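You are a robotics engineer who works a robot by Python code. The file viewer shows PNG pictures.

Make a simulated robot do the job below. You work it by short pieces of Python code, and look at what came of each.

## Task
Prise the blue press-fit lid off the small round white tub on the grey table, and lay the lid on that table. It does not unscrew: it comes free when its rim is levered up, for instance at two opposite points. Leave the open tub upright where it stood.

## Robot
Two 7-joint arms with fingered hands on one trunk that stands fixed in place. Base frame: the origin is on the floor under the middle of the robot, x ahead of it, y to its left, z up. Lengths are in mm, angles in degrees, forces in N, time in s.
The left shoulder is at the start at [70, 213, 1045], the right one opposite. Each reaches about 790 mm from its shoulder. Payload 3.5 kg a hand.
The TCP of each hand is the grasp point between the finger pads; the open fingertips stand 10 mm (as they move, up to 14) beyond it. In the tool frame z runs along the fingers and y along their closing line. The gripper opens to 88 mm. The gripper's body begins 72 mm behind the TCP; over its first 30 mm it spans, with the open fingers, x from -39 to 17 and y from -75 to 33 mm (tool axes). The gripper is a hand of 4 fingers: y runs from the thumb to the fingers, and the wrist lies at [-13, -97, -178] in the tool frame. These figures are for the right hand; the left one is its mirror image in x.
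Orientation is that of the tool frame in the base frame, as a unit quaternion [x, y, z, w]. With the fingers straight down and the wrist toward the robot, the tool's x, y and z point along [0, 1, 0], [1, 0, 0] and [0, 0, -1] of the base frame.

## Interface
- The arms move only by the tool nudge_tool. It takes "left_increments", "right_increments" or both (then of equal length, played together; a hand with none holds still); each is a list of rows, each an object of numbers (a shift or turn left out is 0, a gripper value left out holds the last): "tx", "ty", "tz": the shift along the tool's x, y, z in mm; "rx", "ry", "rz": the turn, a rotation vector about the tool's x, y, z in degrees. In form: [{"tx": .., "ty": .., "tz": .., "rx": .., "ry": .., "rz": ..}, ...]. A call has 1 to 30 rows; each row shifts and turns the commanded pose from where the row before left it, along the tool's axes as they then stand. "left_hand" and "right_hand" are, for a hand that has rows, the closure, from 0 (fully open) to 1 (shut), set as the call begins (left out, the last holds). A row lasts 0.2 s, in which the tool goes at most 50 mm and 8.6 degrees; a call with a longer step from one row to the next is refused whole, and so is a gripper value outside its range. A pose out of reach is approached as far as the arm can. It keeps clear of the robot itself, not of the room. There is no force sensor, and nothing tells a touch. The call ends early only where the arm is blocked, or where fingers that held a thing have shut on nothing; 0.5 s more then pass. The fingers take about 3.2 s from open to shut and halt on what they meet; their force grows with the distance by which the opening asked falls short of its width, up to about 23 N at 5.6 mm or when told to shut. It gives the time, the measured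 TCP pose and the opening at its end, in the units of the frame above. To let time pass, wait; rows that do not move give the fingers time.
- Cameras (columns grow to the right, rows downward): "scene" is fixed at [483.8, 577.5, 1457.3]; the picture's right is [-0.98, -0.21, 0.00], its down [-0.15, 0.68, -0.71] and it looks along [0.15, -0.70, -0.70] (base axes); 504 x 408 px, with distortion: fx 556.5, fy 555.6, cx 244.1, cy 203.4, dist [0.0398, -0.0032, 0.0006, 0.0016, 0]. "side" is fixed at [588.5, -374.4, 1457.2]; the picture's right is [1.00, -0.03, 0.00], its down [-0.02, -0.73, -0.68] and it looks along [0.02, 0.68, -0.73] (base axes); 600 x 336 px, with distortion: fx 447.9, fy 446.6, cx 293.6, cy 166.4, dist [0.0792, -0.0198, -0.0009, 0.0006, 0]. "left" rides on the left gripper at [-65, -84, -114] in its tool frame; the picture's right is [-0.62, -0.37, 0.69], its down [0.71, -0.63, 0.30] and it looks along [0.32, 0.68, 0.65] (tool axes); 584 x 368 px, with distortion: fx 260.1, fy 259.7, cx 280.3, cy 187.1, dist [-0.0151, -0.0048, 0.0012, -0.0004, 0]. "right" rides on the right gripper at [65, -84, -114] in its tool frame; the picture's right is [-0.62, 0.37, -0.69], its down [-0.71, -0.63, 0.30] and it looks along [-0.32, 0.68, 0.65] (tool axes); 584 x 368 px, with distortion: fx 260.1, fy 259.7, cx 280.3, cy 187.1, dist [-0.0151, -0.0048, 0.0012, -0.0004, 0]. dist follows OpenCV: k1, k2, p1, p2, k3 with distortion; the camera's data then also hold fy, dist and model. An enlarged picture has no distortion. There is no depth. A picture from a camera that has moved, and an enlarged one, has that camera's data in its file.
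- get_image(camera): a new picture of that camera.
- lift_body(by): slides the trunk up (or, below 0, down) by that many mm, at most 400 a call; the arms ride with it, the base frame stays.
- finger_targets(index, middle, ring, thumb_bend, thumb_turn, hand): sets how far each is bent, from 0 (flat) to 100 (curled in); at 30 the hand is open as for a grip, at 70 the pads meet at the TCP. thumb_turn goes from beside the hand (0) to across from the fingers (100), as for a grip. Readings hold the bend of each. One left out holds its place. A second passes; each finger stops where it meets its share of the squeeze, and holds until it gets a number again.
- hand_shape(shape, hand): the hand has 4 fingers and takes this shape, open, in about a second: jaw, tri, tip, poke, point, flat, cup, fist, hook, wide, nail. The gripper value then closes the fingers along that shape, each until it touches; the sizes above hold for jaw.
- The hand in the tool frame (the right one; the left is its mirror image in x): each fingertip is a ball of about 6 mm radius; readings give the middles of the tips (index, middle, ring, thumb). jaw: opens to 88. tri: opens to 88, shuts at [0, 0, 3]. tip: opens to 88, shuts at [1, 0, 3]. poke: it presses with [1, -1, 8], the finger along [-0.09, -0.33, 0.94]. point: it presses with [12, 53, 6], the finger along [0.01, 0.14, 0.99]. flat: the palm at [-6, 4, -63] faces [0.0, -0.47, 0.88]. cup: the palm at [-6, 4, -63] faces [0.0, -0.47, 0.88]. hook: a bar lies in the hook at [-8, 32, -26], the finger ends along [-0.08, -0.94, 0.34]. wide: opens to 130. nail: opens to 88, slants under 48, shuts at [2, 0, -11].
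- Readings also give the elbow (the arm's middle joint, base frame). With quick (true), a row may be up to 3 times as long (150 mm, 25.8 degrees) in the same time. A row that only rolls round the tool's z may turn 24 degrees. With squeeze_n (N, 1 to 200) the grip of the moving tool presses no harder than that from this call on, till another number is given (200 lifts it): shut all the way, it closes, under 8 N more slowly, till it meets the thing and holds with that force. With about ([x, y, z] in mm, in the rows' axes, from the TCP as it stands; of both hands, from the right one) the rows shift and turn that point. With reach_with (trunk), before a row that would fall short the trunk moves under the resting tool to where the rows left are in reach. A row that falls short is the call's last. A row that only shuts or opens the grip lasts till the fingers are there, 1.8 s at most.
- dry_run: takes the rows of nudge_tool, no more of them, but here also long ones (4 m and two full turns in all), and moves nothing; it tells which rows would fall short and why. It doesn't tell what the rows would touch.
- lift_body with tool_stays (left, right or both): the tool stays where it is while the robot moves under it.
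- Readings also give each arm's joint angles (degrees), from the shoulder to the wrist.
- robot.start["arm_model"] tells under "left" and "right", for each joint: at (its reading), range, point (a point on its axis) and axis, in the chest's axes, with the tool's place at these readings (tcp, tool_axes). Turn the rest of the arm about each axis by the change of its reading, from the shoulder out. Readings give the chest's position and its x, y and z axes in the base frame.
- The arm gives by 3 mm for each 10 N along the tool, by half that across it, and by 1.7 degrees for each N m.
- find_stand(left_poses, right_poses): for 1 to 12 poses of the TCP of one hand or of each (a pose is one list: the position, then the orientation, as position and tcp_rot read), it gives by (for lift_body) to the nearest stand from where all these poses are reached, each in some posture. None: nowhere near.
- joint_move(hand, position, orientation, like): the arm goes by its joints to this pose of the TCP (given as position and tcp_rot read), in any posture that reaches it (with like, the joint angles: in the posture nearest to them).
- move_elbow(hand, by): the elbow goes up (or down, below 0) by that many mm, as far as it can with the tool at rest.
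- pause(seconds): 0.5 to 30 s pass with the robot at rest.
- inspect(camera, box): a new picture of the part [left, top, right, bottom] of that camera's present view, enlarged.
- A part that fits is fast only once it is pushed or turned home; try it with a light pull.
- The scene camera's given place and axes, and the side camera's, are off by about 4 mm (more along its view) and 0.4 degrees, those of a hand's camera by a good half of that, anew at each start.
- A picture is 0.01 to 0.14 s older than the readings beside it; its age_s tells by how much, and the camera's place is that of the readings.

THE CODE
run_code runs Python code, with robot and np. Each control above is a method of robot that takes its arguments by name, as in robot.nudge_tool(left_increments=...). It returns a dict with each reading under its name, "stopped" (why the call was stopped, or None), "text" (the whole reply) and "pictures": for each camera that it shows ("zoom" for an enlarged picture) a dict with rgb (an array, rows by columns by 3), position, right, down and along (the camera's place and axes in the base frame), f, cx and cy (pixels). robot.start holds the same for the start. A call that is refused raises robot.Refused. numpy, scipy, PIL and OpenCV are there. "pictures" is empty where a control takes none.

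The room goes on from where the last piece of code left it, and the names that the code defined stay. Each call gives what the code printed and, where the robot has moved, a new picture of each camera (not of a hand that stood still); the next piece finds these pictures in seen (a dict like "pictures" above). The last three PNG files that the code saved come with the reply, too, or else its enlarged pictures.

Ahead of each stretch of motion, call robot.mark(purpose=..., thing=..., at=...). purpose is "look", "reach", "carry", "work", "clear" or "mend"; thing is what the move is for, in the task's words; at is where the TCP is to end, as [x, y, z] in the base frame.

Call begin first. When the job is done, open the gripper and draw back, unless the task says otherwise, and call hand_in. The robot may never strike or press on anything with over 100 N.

Request:
begin()

```text
The code runs in /workdir/runs/start0.
t: 0.0
left_position: [431.3, 296.3, 1006.1]
left_tcp_rot: [0.707, 0.707, -0.001, 0.0]
left_gripper_width: 87.4
left_shape: jaw
left_bend: [30.0, 30.0, 30.0, 30.0, 97.0]
left_fingertips: [[-5.6, 49.0, 1.9], [9.4, 49.9, 2.6], [22.8, 49.7, -0.3], [0.2, -50.3, 0.6]]
left_joint angles: [169.9, -15.0, -40.7, 126.8, -39.4, -15.1, -10.1]
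left_elbow: [142.6, 151.9, 1325.6]
right_position: [540.7, -154.7, 1021.3]
right_tcp_rot: [0.707, 0.707, -0.001, 0.001]
right_gripper_width: 87.5
right_shape: jaw
right_bend: [30.0, 30.0, 30.0, 30.0, 97.0]
right_fingertips: [[4.6, 49.5, 2.0], [-8.7, 49.4, 3.2], [-22.5, 50.2, 0.0], [0.2, -49.7, 1.1]]
right_joint angles: [145.9, 27.4, 54.1, 100.2, 60.7, -11.8, -19.4]
right_elbow: [240.1, -330.5, 1263.6]
trunk travel left (down, up): [-608.0, 232.0]
chest position: [2.0, -1.4, 1044.1]
chest axes: [[1.0, 0.0002, -0.0026], [-0.0002, 1.0, 0.0001], [0.0026, -0.0001, 1.0]]
at 0 s; pictures: scene, right, left, side
```

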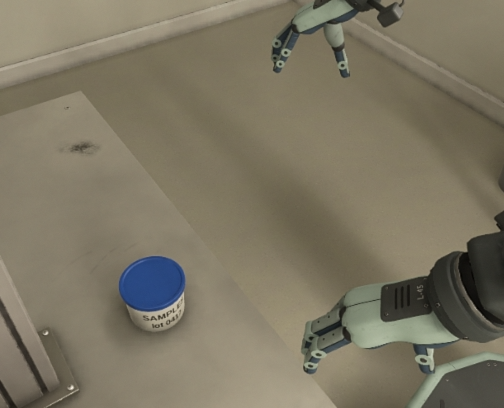

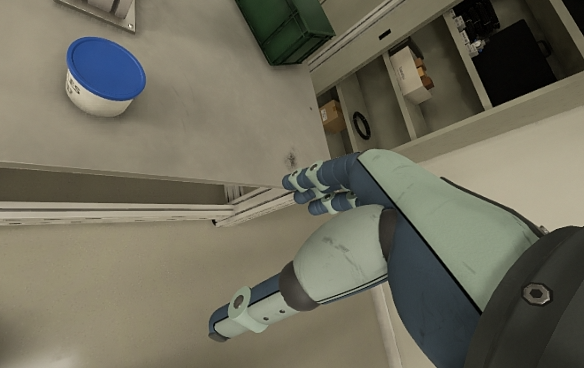

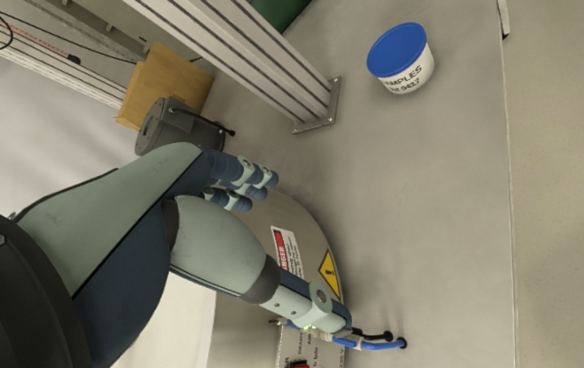

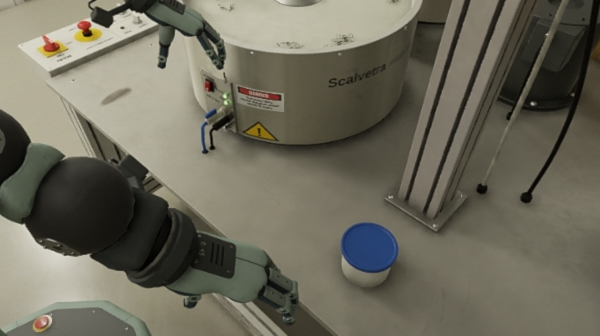

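```python
print(robot.start.keys())
for c,p in robot.start['pictures'].items():
    print(c,{k:(v if k!='rgb' else v.shape) for k,v in p.items()})
print(robot.start['arm_model'])
from PIL import Image
Z={}
for c,b in [('scene',[105,240,205,340]),('side',[325,210,415,300]),('right',[55,25,155,125]),('left',[355,10,450,105])]:
    r=robot.inspect(camera=c,box=b); Z[c]=r['pictures']['zoom']
    print({k:(v if k!='rgb' else v.shape) for k,v in Z[c].items()})
    Image.fromarray(Z[c]['rgb']).save(f'z_{c}.png')
```

```text
dict_keys(['stopped', 'text', 't', 'left_position', 'left_tcp_rot', 'left_gripper_width', 'left_shape', 'left_bend', 'left_fingertips', 'left_joint angles', 'left_elbow', 'right_position', 'right_tcp_rot', 'right_gripper_width', 'right_shape', 'right_bend', 'right_fingertips', 'right_joint angles', 'right_elbow', 'trunk travel left (down, up)', 'chest position', 'chest axes', 'pictures', 'arm_model'])
scene {'position': array([ 483.8,  577.5, 1457.3]), 'right': array([-0.9782, -0.2078,  0.    ]), 'down': array([-0.1453,  0.6841, -0.7148]), 'along': array([ 0.1485, -0.6992, -0.6994]), 'f': 556.5, 'cx': 244.1, 'cy': 203.4, 'fy': 555.6, 'dist': array([ 0.0398, -0.0032,  0.0006,  0.0016,  0.    ]), 'model': 'radial', 'age_s': 0.053, 'rgb': (408, 504, 3)}
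right {'position': array([ 456.4,  -89.9, 1136.3]), 'right': array([ 0.3699, -0.6207,  0.6914]), 'down': array([-0.6315, -0.7138, -0.3028]), 'along': array([ 0.6815, -0.3245, -0.656 ]), 'f': 260.1, 'cx': 280.3, 'cy': 187.1, 'fy': 259.7, 'dist': array([-0.0151, -0.0048,  0.0012, -0.0004,  0.    ]), 'model': 'radial', 'age_s': 0.036, 'rgb': (368, 584, 3)}
left {'position': array([ 348.4,  231.8, 1118.6]), 'right': array([-0.3674, -0.6213, -0.692 ]), 'down': array([-0.632 ,  0.7127, -0.3043]), 'along': array([ 0.6824,  0.3256, -0.6545]), 'f': 260.1, 'cx': 280.3, 'cy': 187.1, 'fy': 259.7, 'dist': array([-0.0151, -0.0048,  0.0012, -0.0004,  0.    ]), 'model': 'radial', 'age_s': 0.022, 'rgb': (368, 584, 3)}
side {'position': array([ 588.5, -374.4, 1457.2]), 'right': array([ 0.9995, -0.0321,  0.    ]), 'down': array([-0.0236, -0.7337, -0.679 ]), 'along': array([ 0.0218,  0.6787, -0.7341]), 'f': 447.9, 'cx': 293.6, 'cy': 166.4, 'fy': 446.6, 'dist': array([ 0.0792, -0.0198, -0.0009,  0.0006,  0.    ]), 'model': 'radial', 'age_s': 0.051, 'rgb': (336, 600, 3)}
{'left': {'at': [169.9, -15.05, -40.73, 126.84, -39.37, -15.12, -10.14], 'range': [[-66.0, 170.0], [-23.0, 147.0], [-147.0, 147.0], [2.0, 144.0], [-84.0, 84.0], [-115.0, 115.0], [-172.0, 172.0]], 'point': [[67.3, 145.5, 0.3], [67.3, 213.0, 0.3], [82.1, 190.0, 84.5], [139.0, 154.6, 282.0], [271.7, 305.8, 184.6], [328.7, 309.1, 140.3], [362.0, 309.1, 96.5]], 'axis': [[0.0, -1.0, 0.0001], [-0.9849, 0.0, 0.1729], [-0.167, 0.2595, -0.9512], [-0.6087, 0.7318, 0.3065], [0.5987, 0.1702, 0.7827], [0.1403, -0.9843, 0.1067], [-0.6052, 0.0, 0.7961]], 'slides': [False, False, False, False, False, False, False], 'tcp': [426.3, 296.5, -37.1], 'tool_axes': [[-0.0002, 1.0, -0.0002], [1.0, 0.0002, 0.0042], [0.0042, -0.0002, -1.0]]}, 'right': {'at':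 [145.92, 27.4, 54.12, 100.21, 60.74, -11.84, -19.41], 'range': [[-66.0, 170.0], [-23.0, 147.0], [-147.0, 147.0], [2.0, 144.0], [-84.0, 84.0], [-115.0, 115.0], [-172.0, 172.0]], 'point': [[67.3, -145.3, 0.3], [67.3, -212.8, 0.4], [111.2, -253.5, 65.6], [233.6, -327.8, 217.2], [383.3, -162.2, 205.3], [437.2, -167.1, 157.4], [470.5, -167.1, 113.6]], 'axis': [[0.0, -1.0, 0.0001], [0.8297, -0.0001, -0.5582], [0.4956, -0.4601, 0.7367], [-0.5218, 0.5204, 0.676], [-0.6108, 0.3253, -0.7219], [-0.2645, -0.9432, -0.2012], [0.605, 0.0001, -0.7962]], 'slides': [False, False, False, False, False, False, False], 'tcp': [534.8, -154.5, -20.0], 'tool_axes': [[-0.0001, 1.0, 0.0001], [1.0, 0.0001, 0.004], [0.004, 0.0001, -1.0]]}}
{'position': array([ 483.8,  577.5, 1457.3]), 'right': array([-0.9782, -0.2078,  0.    ]), 'down': array([-0.1453,  0.6841, -0.7148]), 'along': array([ 0.1485, -0.6992, -0.6994]), 'f': 2274.6, 'cx': 615.6, 'cy': -149.5, 'age_s': 0.053, 'rgb': (408, 504, 3)}
{'position': array([ 588.5, -374.4, 1457.2]), 'right': array([ 0.9995, -0.0321,  0.    ]), 'down': array([-0.0236, -0.7337, -0.679 ]), 'along': array([ 0.0218,  0.6787, -0.7341]), 'f': 1658.1, 'cx': 19.1, 'cy': -161.0, 'age_s': 0.051, 'rgb': (332, 600, 3)}
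{'position': array([ 456.4,  -89.9, 1136.3]), 'right': array([ 0.3699, -0.6207,  0.6914]), 'down': array([-0.6315, -0.7138, -0.3028]), 'along': array([ 0.6815, -0.3245, -0.656 ]), 'f': 926.1, 'cx': 927.6, 'cy': 594.9, 'age_s': 0.036, 'rgb': (372, 584, 3)}
{'position': array([ 348.4,  231.8, 1118.6]), 'right': array([-0.3674, -0.6213, -0.692 ]), 'down': array([-0.632 ,  0.7127, -0.3043]), 'along': array([ 0.6824,  0.3256, -0.6545]), 'f': 980.1, 'cx': -175.9, 'cy': 683.5, 'age_s': 0.022, 'rgb': (372, 584, 3)}
at 0 s; pictures: z_side.png, z_right.png, z_left.png
```

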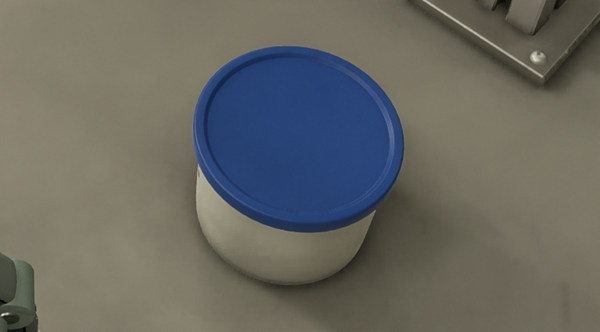

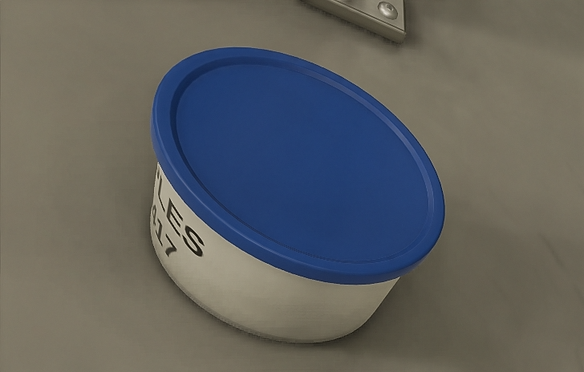

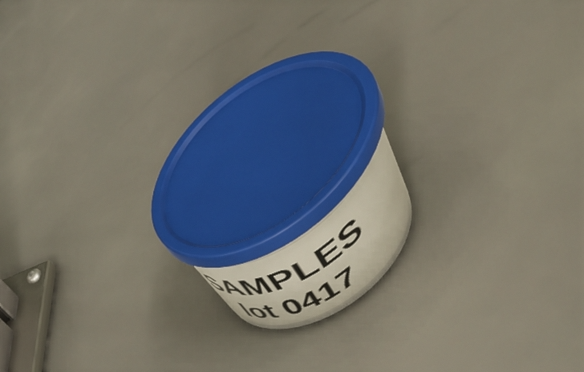

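View /workdir/runs/start0/z_scene.png

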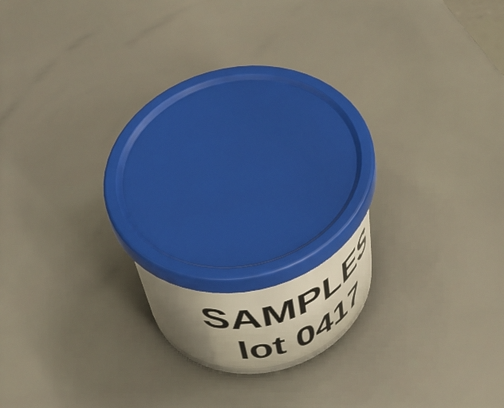

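```python
import cv2
from scipy.optimize import least_squares
from scipy.spatial.transform import Rotation as Rot
def proj(p,P):
    P=np.atleast_2d(P)-p['position']
    x=P@p['right']/(P@p['along']); y=P@p['down']/(P@p['along'])
    if 'dist' in p:
        k1,k2,p1,p2,k3=p['dist']; r2=x*x+y*y; s=1+k1*r2+k2*r2*r2+k3*r2**3
        x,y=x*s+2*p1*x*y+p2*(r2+2*x*x), y*s+p1*(r2+2*y*y)+2*p2*x*y
    return np.c_[p['f']*x+p['cx'],p.get('fy',p['f'])*y+p['cy']]
def ray(p,u,v):
    if 'dist' in p:
        K=np.array([[p['f'],0,p['cx']],[0,p['fy'],p['cy']],[0,0,1]])
        x,y=cv2.undistortPoints(np.array([[[u,v]]],float),K,np.array(p['dist']))[0,0]
    else: x=(u-p['cx'])/p['f']; y=(v-p['cy'])/p['f']
    d=p['along']+x*p['right']+y*p['down']; return d/np.linalg.norm(d)
def tri(obs):
    A=np.zeros((3,3));b=np.zeros(3)
    for p,u,v in obs:
        d=ray(p,u,v);M=np.eye(3)-np.outer(d,d);A+=M;b+=M@p['position']
    X=np.linalg.solve(A,b)
    return X,[float(np.linalg.norm(np.cross(X-p['position'],ray(p,u,v)))) for p,u,v in obs]
def onz(p,u,v,z):
    d=ray(p,u,v);return p['position']+d*(z-p['position'][2])/d[2]
def bluecont(rgb):
    a=rgb.astype(float); m=((a[...,2]-a[...,0])>22).astype(np.uint8)
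    cs,_=cv2.findContours(m,cv2.RETR_EXTERNAL,cv2.CHAIN_APPROX_NONE)
    return max(cs,key=cv2.contourArea)[:,0,:].astype(float)
th=np.linspace(0,2*np.pi,180,endpoint=False)
def circ(x,y,z,r): return np.c_[x+r*np.cos(th),y+r*np.sin(th),np.full_like(th,z)]
C={c:bluecont(Z[c]['rgb']) for c in Z}
print(tri([(Z[c],*cv2.fitEllipse(C[c].astype(np.float32))[0]) for c in Z]))
def sd(p,P,pts):
    h=cv2.convexHull(proj(p,P).astype(np.float32),returnPoints=False)[:,0]
    H=proj(p,P)[h]; e=np.roll(H,-1,0)-H; n=np.c_[e[:,1],-e[:,0]]; n/=np.linalg.norm(n,axis=1)[:,None]
    if ((H.mean(0)-H[0])@n[0])>0: n=-n
    return ((pts[:,None,:]-H[None])*n[None]).sum(2).max(1)
cams=list(Z)
def res(q):
    x,y,z,r,t=q[:5]; out=[]
    for i,c in enumerate(cams):
        o=q[5+3*i:8+3*i]
        P=np.r_[circ(x,y,z-1,r),circ(x,y,z,r-1),circ(x,y,z-t,r)]+o
        out+= [sd(Z[c],P,C[c][::6])+0.5, o/(4 if c in('scene','side') else 2.5)]
    return np.concatenate(out)
s=least_squares(res,np.r_[690,-40,850,45,8,np.zeros(12)])
print(s.x.round(1),np.std(s.fun))
q=s.x
```

```text
(array([740.98300853,  76.7345904 , 747.38452951]), [1.401732397308511, 2.700327550535574, 2.5779363098246777, 0.9333385800151917])
[ 7.427e+02  7.720e+01  7.459e+02 -5.150e+01 -8.000e+00 -3.100e+00
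 -2.000e+00 -8.000e-01 -2.000e-01  4.000e-01 -4.200e+00  2.000e-01
 -1.700e+00  1.700e+00  1.100e+00  2.300e+00  2.000e-01] 0.703257552494097
at 0 s; pictures: none, as the robot has not moved
```

```python
np.set_printoptions(suppress=True,precision=2,linewidth=150)
s=least_squares(res,np.r_[741,77,752,50,8,np.zeros(12)])
print(s.x.round(1),np.std(s.fun))
q=s.x
off={c:q[5+3*i:8+3*i] for i,c in enumerate(cams)}
body={'scene':[(135,266),(145,296),(156,326),(180,355),(215,371),(250,374),(290,368),(330,347),(358,314),(366,290),(368,250),(370,215)],
'side':[(197,172),(196,200),(202,232),(225,262),(255,279),(290,285),(325,277),(352,258),(367,232),(375,212)],
'right':[(156,168),(152,205),(150,230),(163,267),(200,302),(250,331),(305,343),(350,333),(375,313),(398,281)],
'left':[(386,132),(398,165),(410,200),(410,232),(390,268),(350,302),(310,322),(275,329),(243,319),(220,295),(198,270)]}
def res2(w):
    zb,rb,rt=w; out=[]
    for c in cams:
        P=np.r_[circ(q[0],q[1],zb,rb-1.5),circ(q[0],q[1],zb+1.5,rb),circ(q[0],q[1],q[2]-q[4],rt)]+off[c]
        out.append(sd(Z[c],P,np.array(body[c],float)))
    return np.concatenate(out)
s2=least_squares(res2,[690,44,47]);print(s2.x,s2.fun)
print('screw',tri([(Z['side'],538,58),(Z['right'],387,10)]))
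S=robot.start['pictures']
for c in S: Image.fromarray(S[c]['rgb']).resize((S[c]['rgb'].shape[1]*2,S[c]['rgb'].shape[0]*2),Image.LANCZOS).save(f's_{c}.png')
```

```text
[742.1  77.1 755.1  52.    8.9  -3.   -0.9  -0.3   0.   -0.5  -3.8   0.2  -2.1   1.6   1.    2.6   0. ] 0.41357145366384174
[679.2   45.19  48.88] [-0.08  0.59  0.97  1.83  1.36  0.2   0.93  0.63 -0.75 -2.56 -2.24  0.87 -0.51 -0.62  0.78  1.5   1.39  1.14  0.18  0.82  1.54  0.99 -1.04 -1.23
 -0.98 -0.8  -4.01 -2.29 -0.18 -0.05  2.07  0.97  0.54  0.61  0.21  1.89  1.15 -1.32 -1.19  0.11 -0.57 -0.71 -1.36]
screw (array([896.72, 157.98, 692.78]), [1.5252034634978926, 1.525203463498025])
at 0 s; pictures: s_right.png, s_left.png, s_side.png
```

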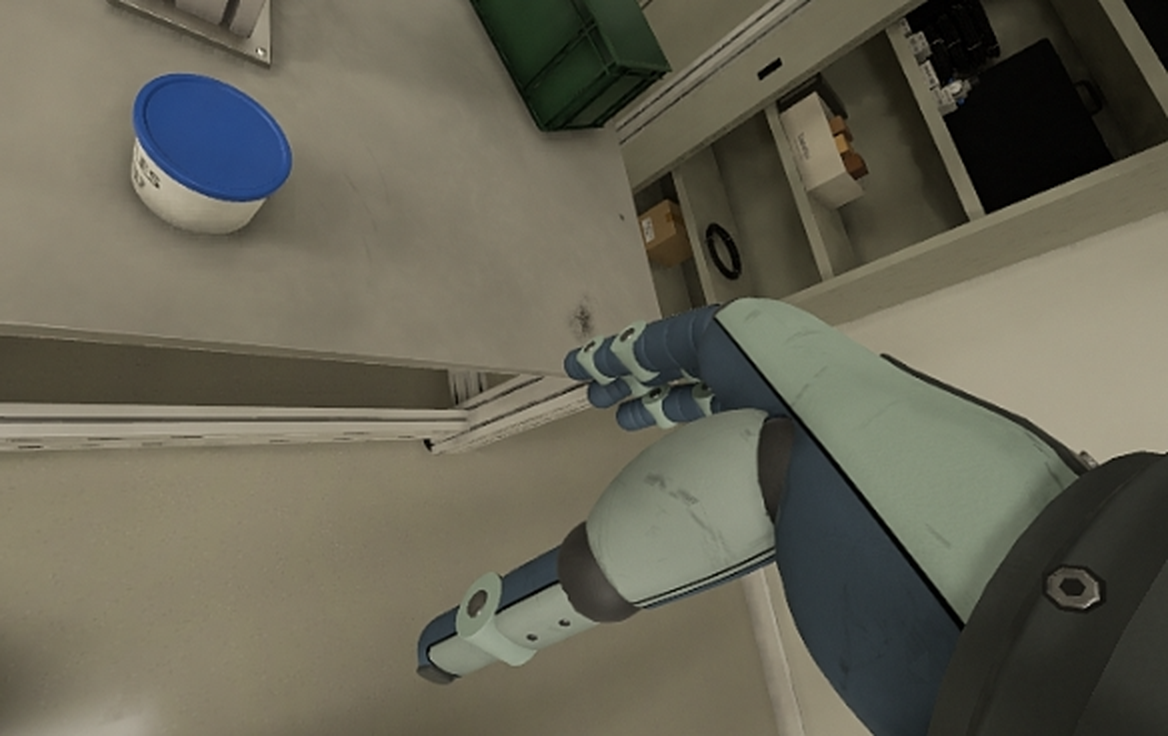

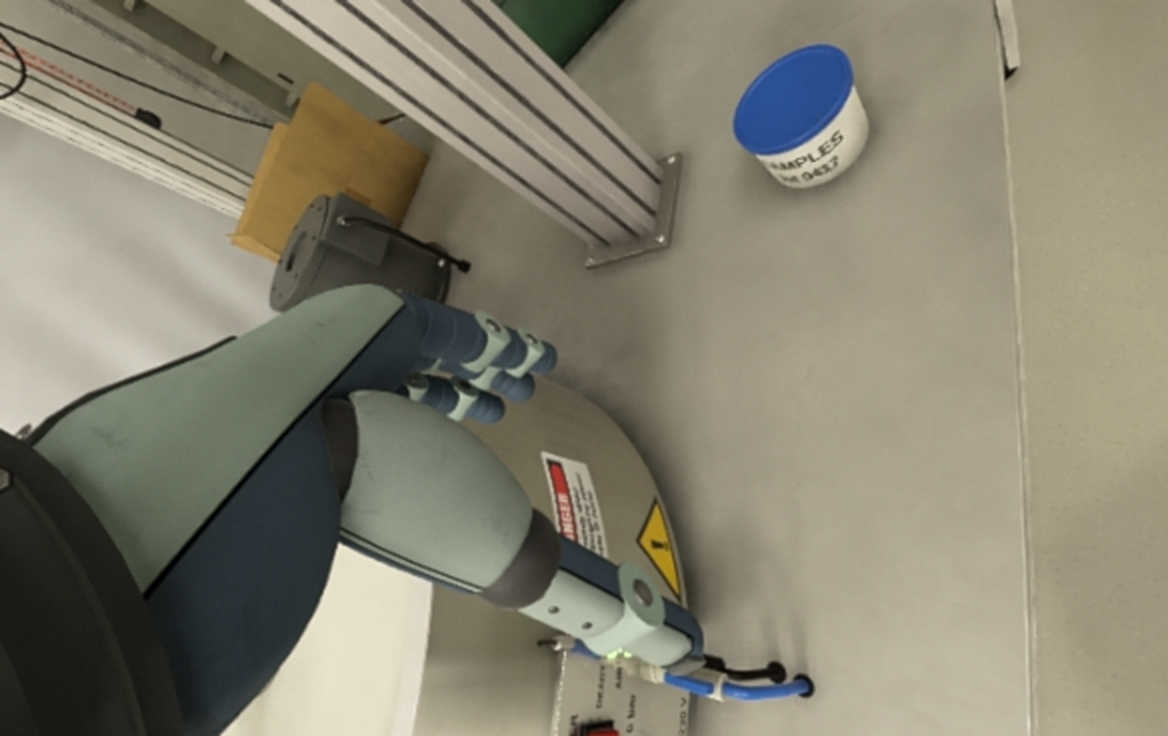

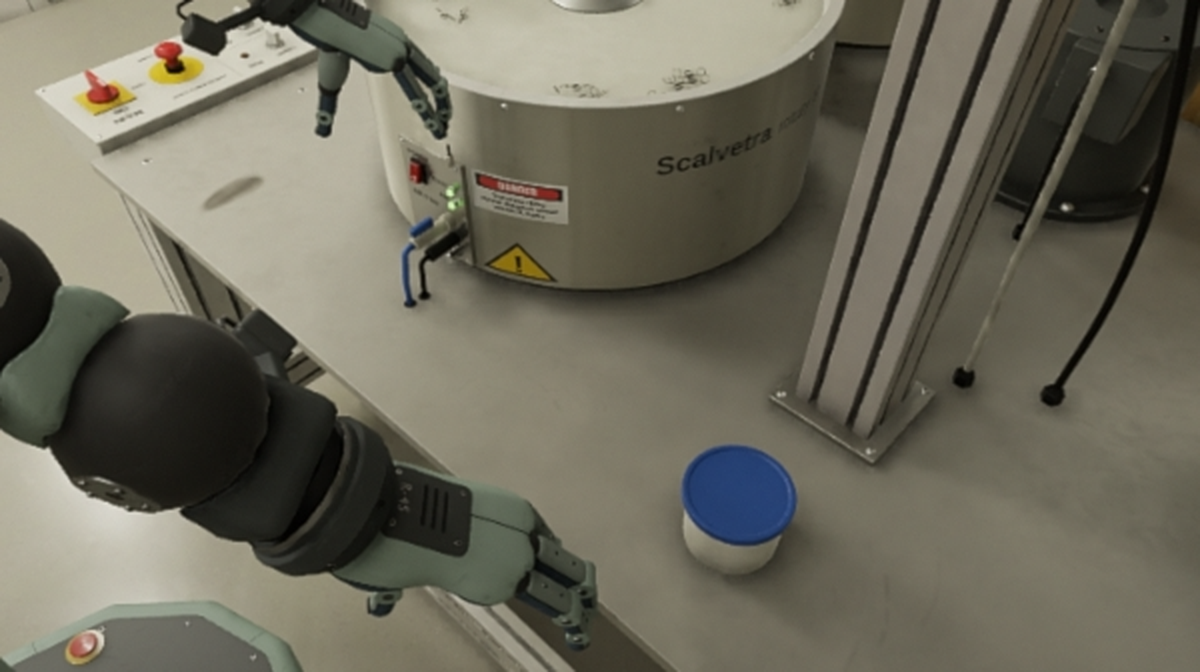

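```python
zt=681
sp=S['side']
for n,(u,v) in dict(edge1=(93,163),edge2=(320,362),edge3=(450,473),edge4=(675,668),pl1=(769,398),pl2=(872,464),pl3=(935,396),pil1=(797,396),pil2=(868,440),cable=(409,303),cable2=(424,296),drum1=(600,291),drum2=(720,268),drum3=(480,270),drum4=(795,205)).items():
    print(n,onz(sp,u/2,v/2,zt))
for n,(u,v) in dict(e1=(0,322),e2=(560,370),crate=(540,130),crate2=(472,0)).items(): print(n,onz(S['right'],u/2,v/2,zt))
for n,(u,v) in dict(e1=(1003,100),e2=(1030,700)).items(): print(n,onz(S['left'],u/2,v/2,zt))
def zoom(c,b,name=None):
    p=robot.inspect(camera=c,box=[int(v) for v in b])['pictures']['zoom']
    if name: Image.fromarray(p['rgb']).save(name)
    return p
a=zoom('scene',[260,0,370,90]);b=zoom('side',[130,0,250,80]);c=zoom('scene',[290,290,400,390]);d=zoom('right',[270,130,400,230]);e=zoom('right',[195,250,325,350])
def mosaic(ps,name,cols=2,scale=1):
    H=max(p['rgb'].shape[0] for p in ps);W=max(p['rgb'].shape[1] for p in ps)
    rows=(len(ps)+cols-1)//cols
    M=np.zeros((H*rows,W*cols,3),np.uint8)
    for i,p in enumerate(ps):
        h,w=p['rgb'].shape[:2];M[(i//cols)*H:(i//cols)*H+h,(i%cols)*W:(i%cols)*W+w]=p['rgb']
    im=Image.fromarray(M)
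    if scale!=1: im=im.resize((int(im.width*scale),int(im.height*scale)),Image.LANCZOS)
    im.save(name)
mosaic([a,b,c,d,e],'hands.png')
```

```text
edge1 [-66.04 687.61 681.  ]
edge2 [305.99 307.49 681.  ]
edge3 [464.26 150.96 681.  ]
edge4 [674.97 -57.2  681.  ]
pl1 [808.58 238.65 681.  ]
pl2 [898.9  149.05 681.  ]
pl3 [989.22 236.28 681.  ]
pil1 [839.71 240.56 681.  ]
pil2 [902.36 179.31 681.  ]
cable [396.86 399.52 681.  ]
cable2 [413.88 411.08 681.  ]
drum1 [629.59 413.11 681.  ]
drum2 [782.62 449.46 681.  ]
drum3 [479.96 455.61 681.  ]
drum4 [899.58 569.78 681.  ]
e1 [567.5   53.11 681.  ]
e2 [ 933.85 -311.17  681.  ]
crate [1269.81  -58.27  681.  ]
crate2 [1342.72  159.17  681.  ]
e1 [630.71  -9.23 681.  ]
e2 [329.53 292.68 681.  ]
at 0 s; pictures: hands.png
```

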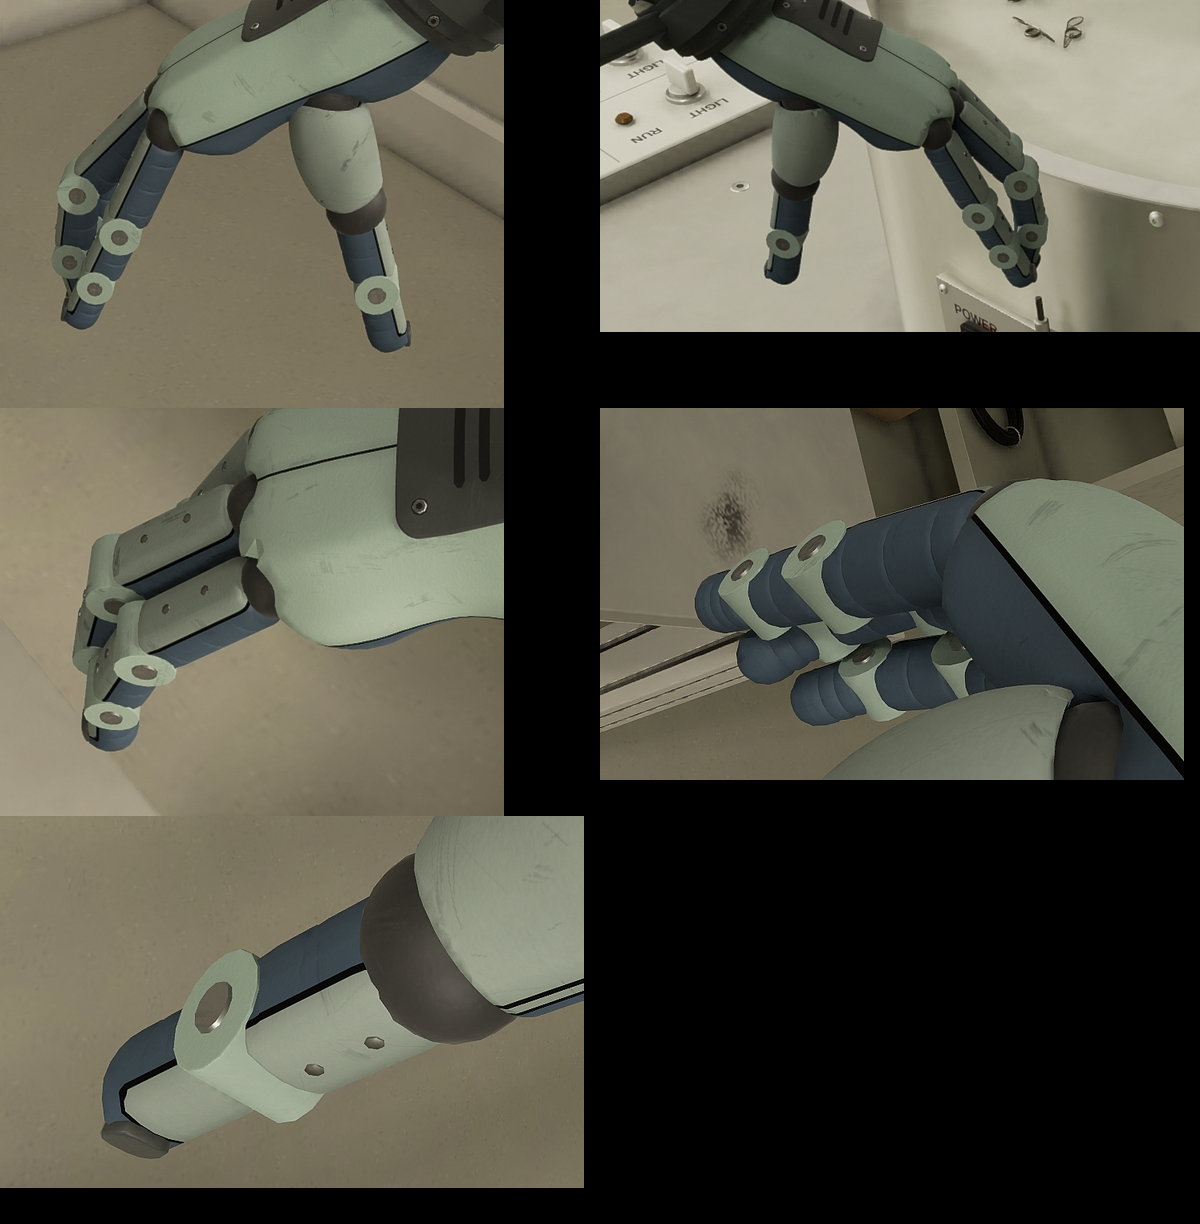

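```python
st=robot.start
def pose(r,h): return np.array(r[h+'_position'],float),Rot.from_quat(r[h+'_tcp_rot']).as_matrix()
pR,RR=pose(st,'right')
for n,o in dict(PIP=[(a,119,238),(d,212,141)],DIP=[(a,94,289),(d,143,162)],tip=[(a,82,313),(d,121,193)],TIP=[(a,376,296),(e,213,192)],TM=[(a,356,210),(e,455,130)],Tt=[(a,386,333),(e,155,282)]).items():
    X,er=tri(o);print(n,RR.T@(X-pR),np.round(er,1))
def onx(p,u,v,x,P,R):
    o=R.T@(p['position']-P);dd=R.T@ray(p,u,v);return o+dd*(x-o[0])/dd[0]
for n,(u,v,x) in dict(MCP=(163,130,12),PIP=(119,238,15),DIP=(94,289,13),tip=(82,313,5),TIP=(376,296,8),TM=(356,210,0),Tt=(386,333,0),Tb=(330,100,0),mPIP=(76,195,-2),mDIP=(68,262,-2),palm=(220,153,0)).items(): print(n,onx(a,u,v,x,pR,RR))
# rim profile
zs=[]
for cam in ['scene','left','right','side']:
    p=S[cam]; v=np.array([q[0],q[1],0])-p['position']; v[2]=0; v/=np.linalg.norm(v); t=np.array([-v[1],v[0],0])
    for sg in(1,-1):
        u=proj(p,np.array([q[0],q[1],735])+sg*50*t)[0]
        zs.append(zoom(cam,[u[0]-30,max(0,u[1]-25),u[0]+30,u[1]+25]))
mosaic(zs[:4],'rim1.png');mosaic(zs[4:],'rim2.png')
```

```text
PIP [ 10.64  35.54 -30.57] [0.4 0.4]
DIP [  9.2   42.93 -10.72] [0.4 0.4]
tip [ 3.32 47.32  2.06] [0.4 0.4]
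TIP [  5.66 -46.83 -16.6 ] [0.1 0.1]
TM [ -1.12 -36.41 -42.61] [0.9 0.9]
Tt [ -4.46 -52.08   2.52] [0.7 0.7]
MCP [ 12.    23.67 -68.75]
PIP [ 15.    34.86 -32.65]
DIP [ 13.    42.24 -12.56]
tip [ 5.   46.9   1.46]
TIP [  8.   -46.78 -18.03]
TM [  0.   -36.92 -42.41]
Tt [  0.   -51.45  -0.51]
Tb [  0.   -24.97 -77.62]
mPIP [ -2.    51.61 -36.53]
mDIP [ -2.    53.28 -12.48]
palm [  0.     6.82 -56.86]
at 0 s; pictures: rim1.png, rim2.png
```

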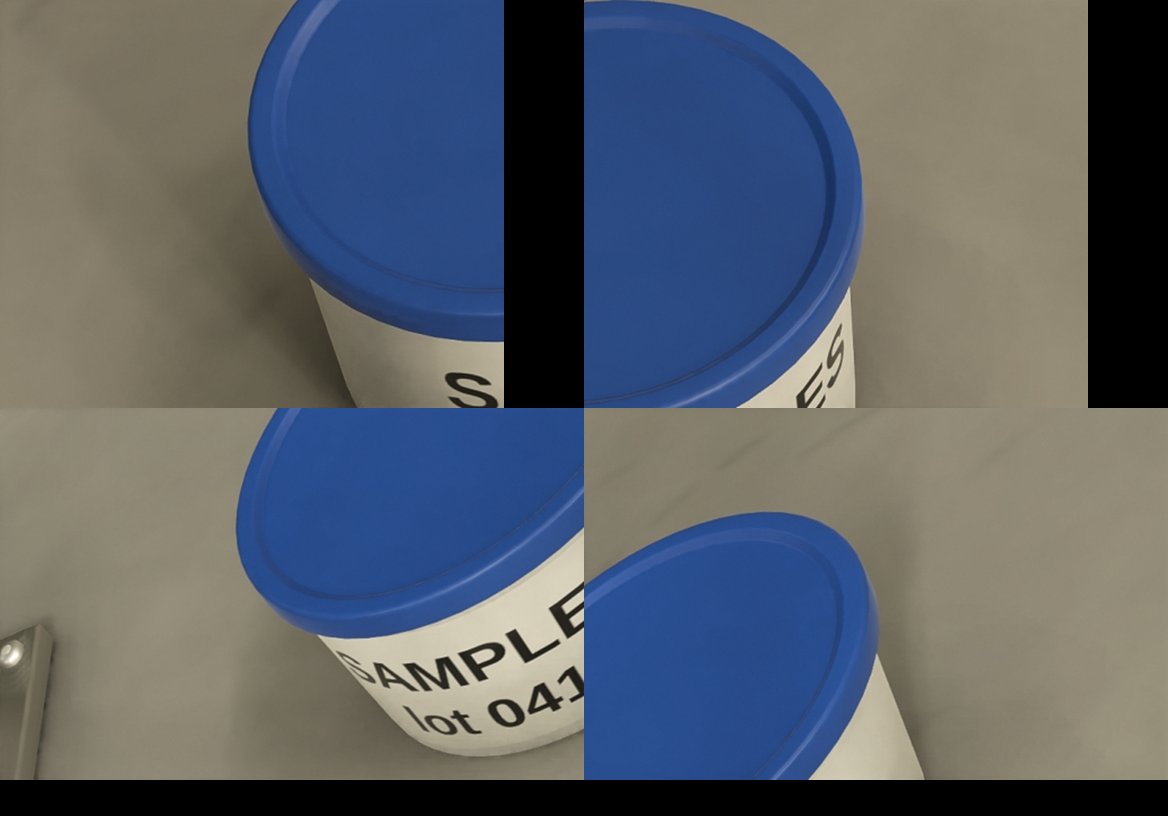

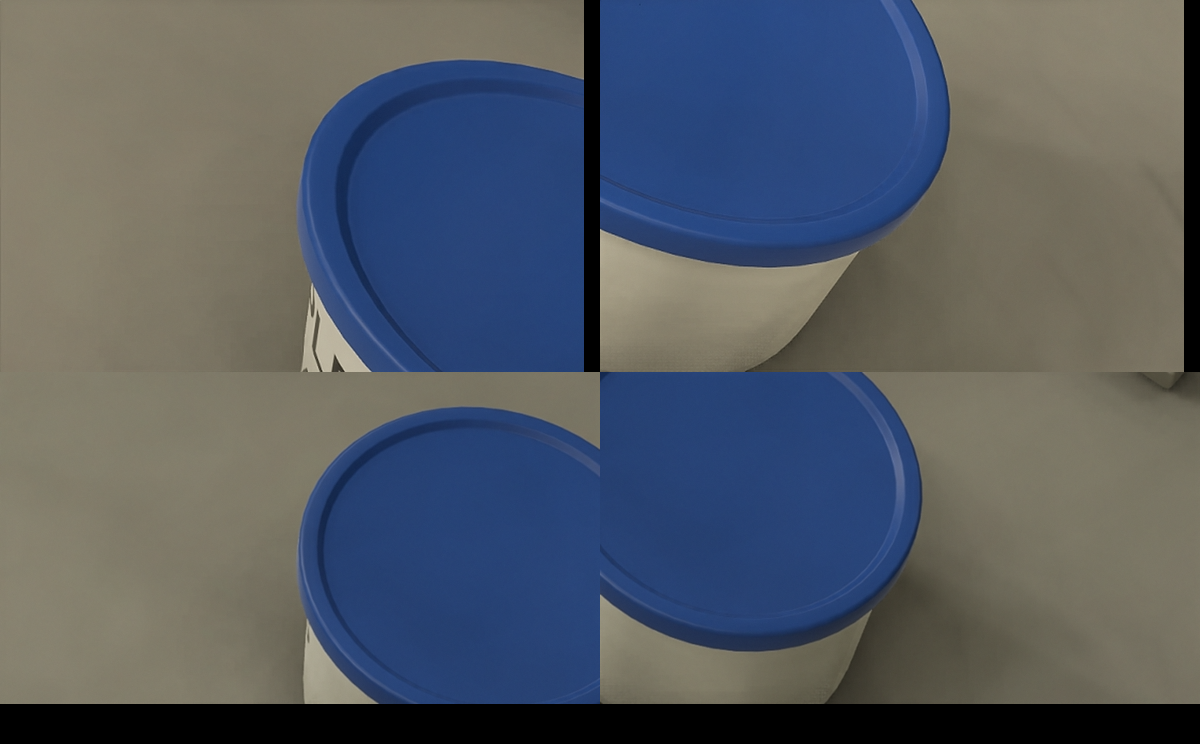

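```python
def ori(h,az,p,roll=0):
    az,p=np.radians([az,p])
    z=np.array([np.cos(az)*np.cos(p),np.sin(az)*np.cos(p),-np.sin(p)])
    x=np.array([np.cos(az)*np.sin(p),np.sin(az)*np.sin(p),np.cos(p)])*(1 if h=='right' else -1)
    R=np.c_[x,np.cross(z,x),z]
    ax=np.array([np.cos(az),np.sin(az),0])   # roll>0 lowers the thumb side
    return Rot.from_rotvec(ax*np.radians(roll)*(1 if h=='left' else -1)).as_matrix()@R
AM=st['arm_model']
def fk(h,j,chest):
    m=AM[h];R=np.eye(3);t=np.zeros(3);pts=[]
    for i in range(7):
        p=np.array(m['point'][i]);a=np.array(m['axis'][i])
        pts.append(R@p+t+chest)
        Ri=Rot.from_rotvec(a*np.radians(j[i]-m['at'][i])).as_matrix()
        t=R@(p-Ri@p)+t;R=R@Ri
    return R@np.array(m['tcp'])+t+chest,R@np.array(m['tool_axes']).T,np.array(pts)
def ik(h,P,R,chest,j0):
    rg=np.array(AM[h]['range']);j0=np.clip(j0,rg[:,0]+.5,rg[:,1]-.5)
    def f(j):
        p,r,_=fk(h,j,chest);return np.r_[p-P,np.degrees(Rot.from_matrix(r@R.T).as_rotvec())*3,(j-j0)*0.01]
    s=least_squares(f,j0,bounds=(rg[:,0],rg[:,1]));return s.x,np.abs(s.fun[:6]).max()
T=np.array([742.,77.])
RRg=ori('right',73,13,0);RLg=ori('left',-73,40,8)
PRg=np.r_[T,716];PLg=np.r_[T,752]
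print(robot.find_stand(left_poses=[list(PLg)+list(Rot.from_matrix(RLg).as_quat())],right_poses=[list(PRg)+list(Rot.from_matrix(RRg).as_quat())])['text'])
for dz in(-150,-200,-250):
    ch=np.array(st['chest position'])+[3,1,dz]
    for h,P,R in(('right',PRg,RRg),('left',PLg,RLg),('left',np.array([620,200,695]),RLg)):
        j,er=ik(h,P,R,ch,np.array(AM[h]['at']));pts=fk(h,j,ch)[2];print(dz,h,j.round(),round(er,1),pts[3].round(),pts[5].round())
```

```text
by: -200.0
-150 right [78.  6. 76. 44. -8.  4. -5.] 0.0 [ 361. -217.  828.] [598. -63. 744.]
-150 left [116.  -0.   0.  64. -23.  10.  41.] 0.0 [350. 212. 998.] [594. 183. 842.]
-150 left [122.  15. -13.  96. -47.  25.  13.] 0.0 [ 327.  296. 1021.] [472. 306. 785.]
-200 right [85.  9. 75. 51. -4.  7. -1.] 0.0 [ 366. -233.  812.] [598. -63. 744.]
-200 left [122.  -0.  -0.  65. -23.   6.  43.] 0.0 [338. 211. 977.] [594. 183. 842.]
-200 left [131.  14. -15.  99. -45.  21.  17.] 0.0 [ 307.  289. 1009.] [472. 306. 785.]
-250 right [91. 11. 76. 55.  1.  8.  3.] 0.0 [ 368. -241.  795.] [598. -63. 744.]
-250 left [127.  -0.  -0.  65. -23.   0.  46.] 0.0 [325. 211. 949.] [594. 183. 842.]
-250 left [138.  12. -16. 101. -43.  16.  21.] 0.0 [283. 282. 991.] [472. 306. 785.]
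at 0 s; pictures: scene, side
```

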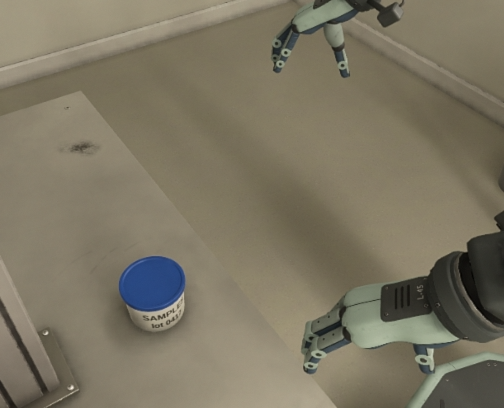

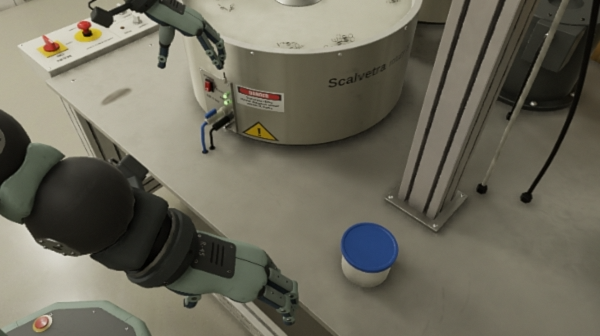

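```python
cmd={}
def sync(r):
    for h in('left','right'): cmd[h]=pose(r,h)
def rows_from(P0,R0,poses):
    rows=[]
    for P,R in poses:
        t=R0.T@(P-P0);w=np.degrees(Rot.from_matrix(R0.T@R).as_rotvec())
        rows.append(dict(zip(['tx','ty','tz','rx','ry','rz'],map(float,np.r_[t,w]))));P0,R0=P,R
    return rows
def line(P0,R0,P1,R1,n,ease=True,via=None):
    w=Rot.from_matrix(R0.T@R1).as_rotvec();out=[]
    for i in range(1,n+1):
        s=i/n
        if ease: s=0.5*s+0.5*(3*s*s-2*s**3)
        P=P0+(P1-P0)*s if via is None else (1-s)**2*P0+2*s*(1-s)*np.array(via)+s*s*P1
        out.append((P,R0@Rot.from_rotvec(w*s).as_matrix()))
    return out
def show(r,hs=('left','right')):
    print('t',r['t'],'stopped',r['stopped'])
    for h in hs:
        P,R=pose(r,h)
        print(h,P,'err',P-cmd[h][0],np.degrees(Rot.from_matrix(R@cmd[h][1].T).as_rotvec()),'w',r[h+'_gripper_width'],'bend',r[h+'_bend'],'j',r[h+'_joint angles'])
        print('  tips tool',r[h+'_fingertips']);print('  tips base',(np.array(r[h+'_fingertips'])@R.T+P).round(1).tolist())
def go(left=None,right=None,dry=False,**kw):
    global last
    a={}
    for h,ps in(('left',left),('right',right)):
        if ps is not None: a[h+'_increments']=rows_from(*cmd[h],ps)
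    if dry: return robot.dry_run(**a)
    r=robot.nudge_tool(**a,**kw);last=r
    for h,ps in(('left',left),('right',right)):
        if ps is not None: cmd[h]=ps[-1]
    show(r);return r
PRp=PRg-RRg[:,2]*85;PLp=PLg-RLg[:,2]*95
robot.mark(purpose='reach',thing='white tub and its blue lid',at=PRp.tolist())
r=robot.lift_body(by=-200);sync(r);show(r)
pl=line(*cmd['left'],PLp,RLg,13);pr=line(*cmd['right'],PRp,RRg,13,via=PRp-RRg[:,2]*90)
dr=go(pl,pr,dry=True);print(dr['text'])
```

```text
t 3.0 stopped None
left [431.  295.8 807. ] err [0. 0. 0.] [0. 0. 0.] w 87.4 bend [30.0, 30.0, 30.0, 30.0, 97.0] j [169.9, -15.2, -40.7, 126.8, -39.4, -15.2, -10.0]
  tips tool [[-5.6, 49.0, 1.9], [9.4, 49.9, 2.6], [22.8, 49.7, -0.3], [0.2, -50.3, 0.6]]
  tips base [[480.0, 290.2, 805.0], [480.9, 305.2, 804.3], [480.7, 318.6, 807.2], [380.7, 296.0, 806.5]]
right [ 539.3 -154.5  822.9] err [0. 0. 0.] [0. 0. 0.] w 87.6 bend [30.0, 30.0, 30.0, 30.0, 97.0] j [145.9, 27.4, 54.2, 100.0, 60.8, -12.0, -19.6]
  tips tool [[4.6, 49.5, 2.0], [-8.7, 49.4, 3.2], [-22.5, 50.2, 0.0], [0.2, -49.7, 1.1]]
  tips base [[588.8, -149.9, 820.9], [588.7, -163.2, 819.7], [589.5, -177.0, 823.0], [489.6, -154.3, 821.8]]
every row is in reach
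left fingertips at the last pose, as now bent (base frame): [[759.0, 154.0, 821.0], [759.0, 163.0, 810.0], [757.0, 174.0, 801.0], [665.0, 130.0, 804.0]]
right fingertips at the last pose, as now bent (base frame): [[765.0, -13.0, 739.0], [766.0, -16.0, 725.0], [764.0, -22.0, 712.0], [670.0, 13.0, 735.0]]
at 3 s; pictures: scene, right, left, side
```

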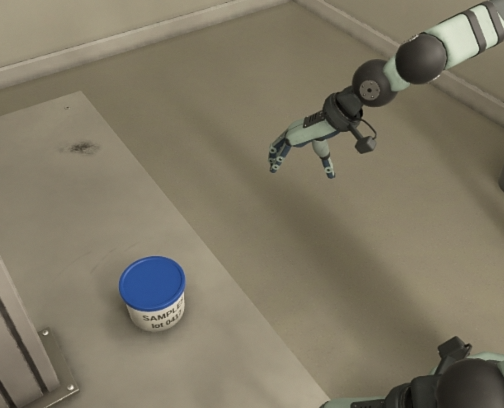

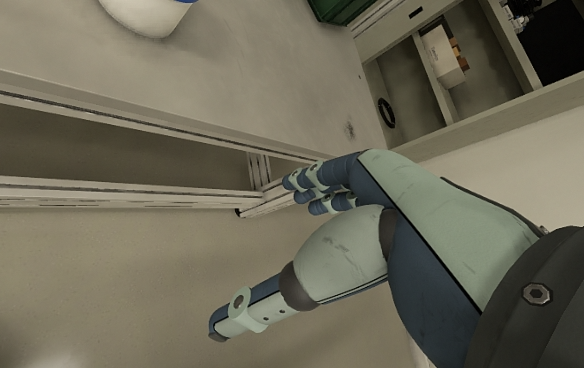

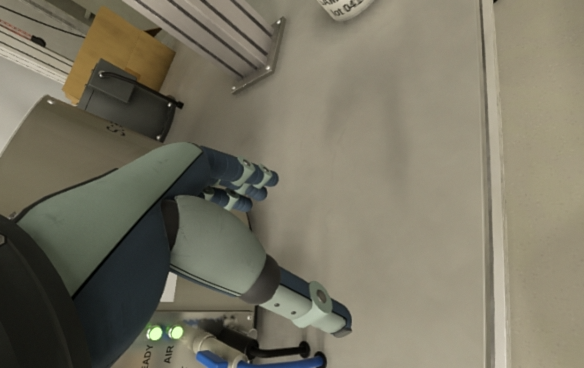

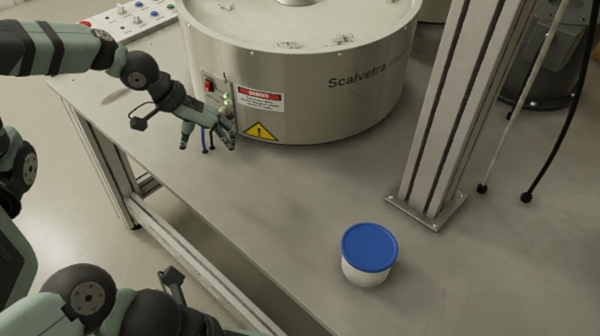

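```python
r=robot.hand_shape(shape='wide',hand='right')
r=robot.hand_shape(shape='wide',hand='left')
r=go(pl,pr)
```

```text
t 8.7 stopped None
left [711.5 143.5 811. ] err [-1.1  -0.61 -1.47] [ 0.15 -0.11 -0.17] w 130.0 bend [13.0, 15.0, 12.0, 0.0, 100.0] j [133.7, 4.9, -7.9, 75.0, -32.1, 2.9, 41.2]
  tips tool [[-4.8, 70.7, -12.7], [8.2, 71.2, -11.7], [23.0, 71.1, -13.1], [0.0, -70.8, -12.5]]
  tips base [[775.0, 169.6, 832.8], [774.7, 177.5, 822.3], [772.9, 188.0, 812.0], [640.6, 132.1, 808.9]]
right [717.5  -3.6 734.1] err [-0.29 -1.4  -1.02] [ 0.06  0.06 -0.2 ] w 129.6 bend [13.0, 15.0, 12.0, 0.0, 100.0] j [90.0, 26.7, 72.6, 71.6, -5.4, 9.2, -0.6]
  tips tool [[5.2, 70.1, -12.5], [-9.3, 70.8, -11.0], [-22.3, 71.3, -15.0], [0.3, -70.8, -12.6]]
  tips base [[781.2, -34.9, 741.9], [781.3, -36.8, 727.4], [779.8, -43.4, 715.6], [646.3, 5.7, 737.3]]
at 9 s; pictures: scene, right, left, side
```

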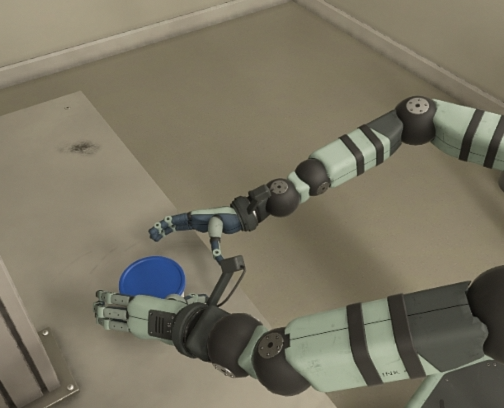

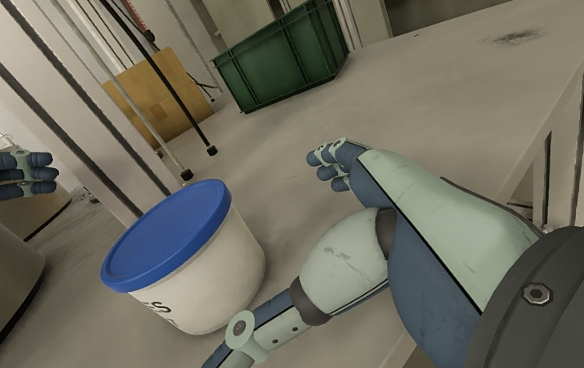

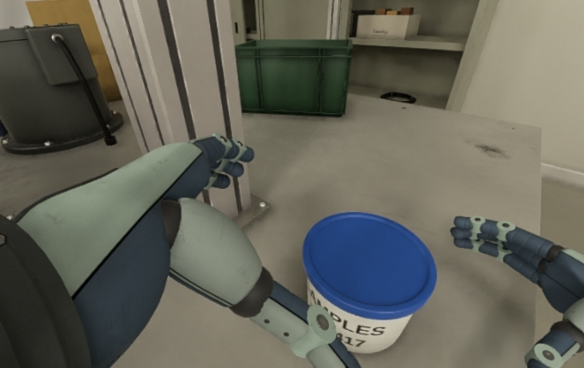

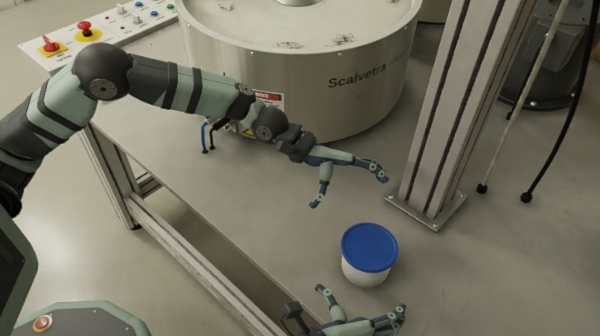

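```python
r1=last
Z2={'right':zoom('right',[90,170,280,345],'z2r.png'),'left':zoom('left',[290,200,450,365],'z2l.png')}
H={'sideL':zoom('side',[295,135,400,215]),'sceneR':zoom('scene',[140,195,250,275]),'sideR':zoom('side',[305,275,415,336]),'leftR':zoom('left',[440,200,584,368]),'leftL':zoom('left',[170,120,280,200]),'rightR':zoom('right',[290,125,400,205]),'rightL':zoom('right',[0,135,100,215])}
mosaic(list(H.values()),'hands.png')
```

```text
at 9 s; pictures: z2r.png, z2l.png, hands.png
```

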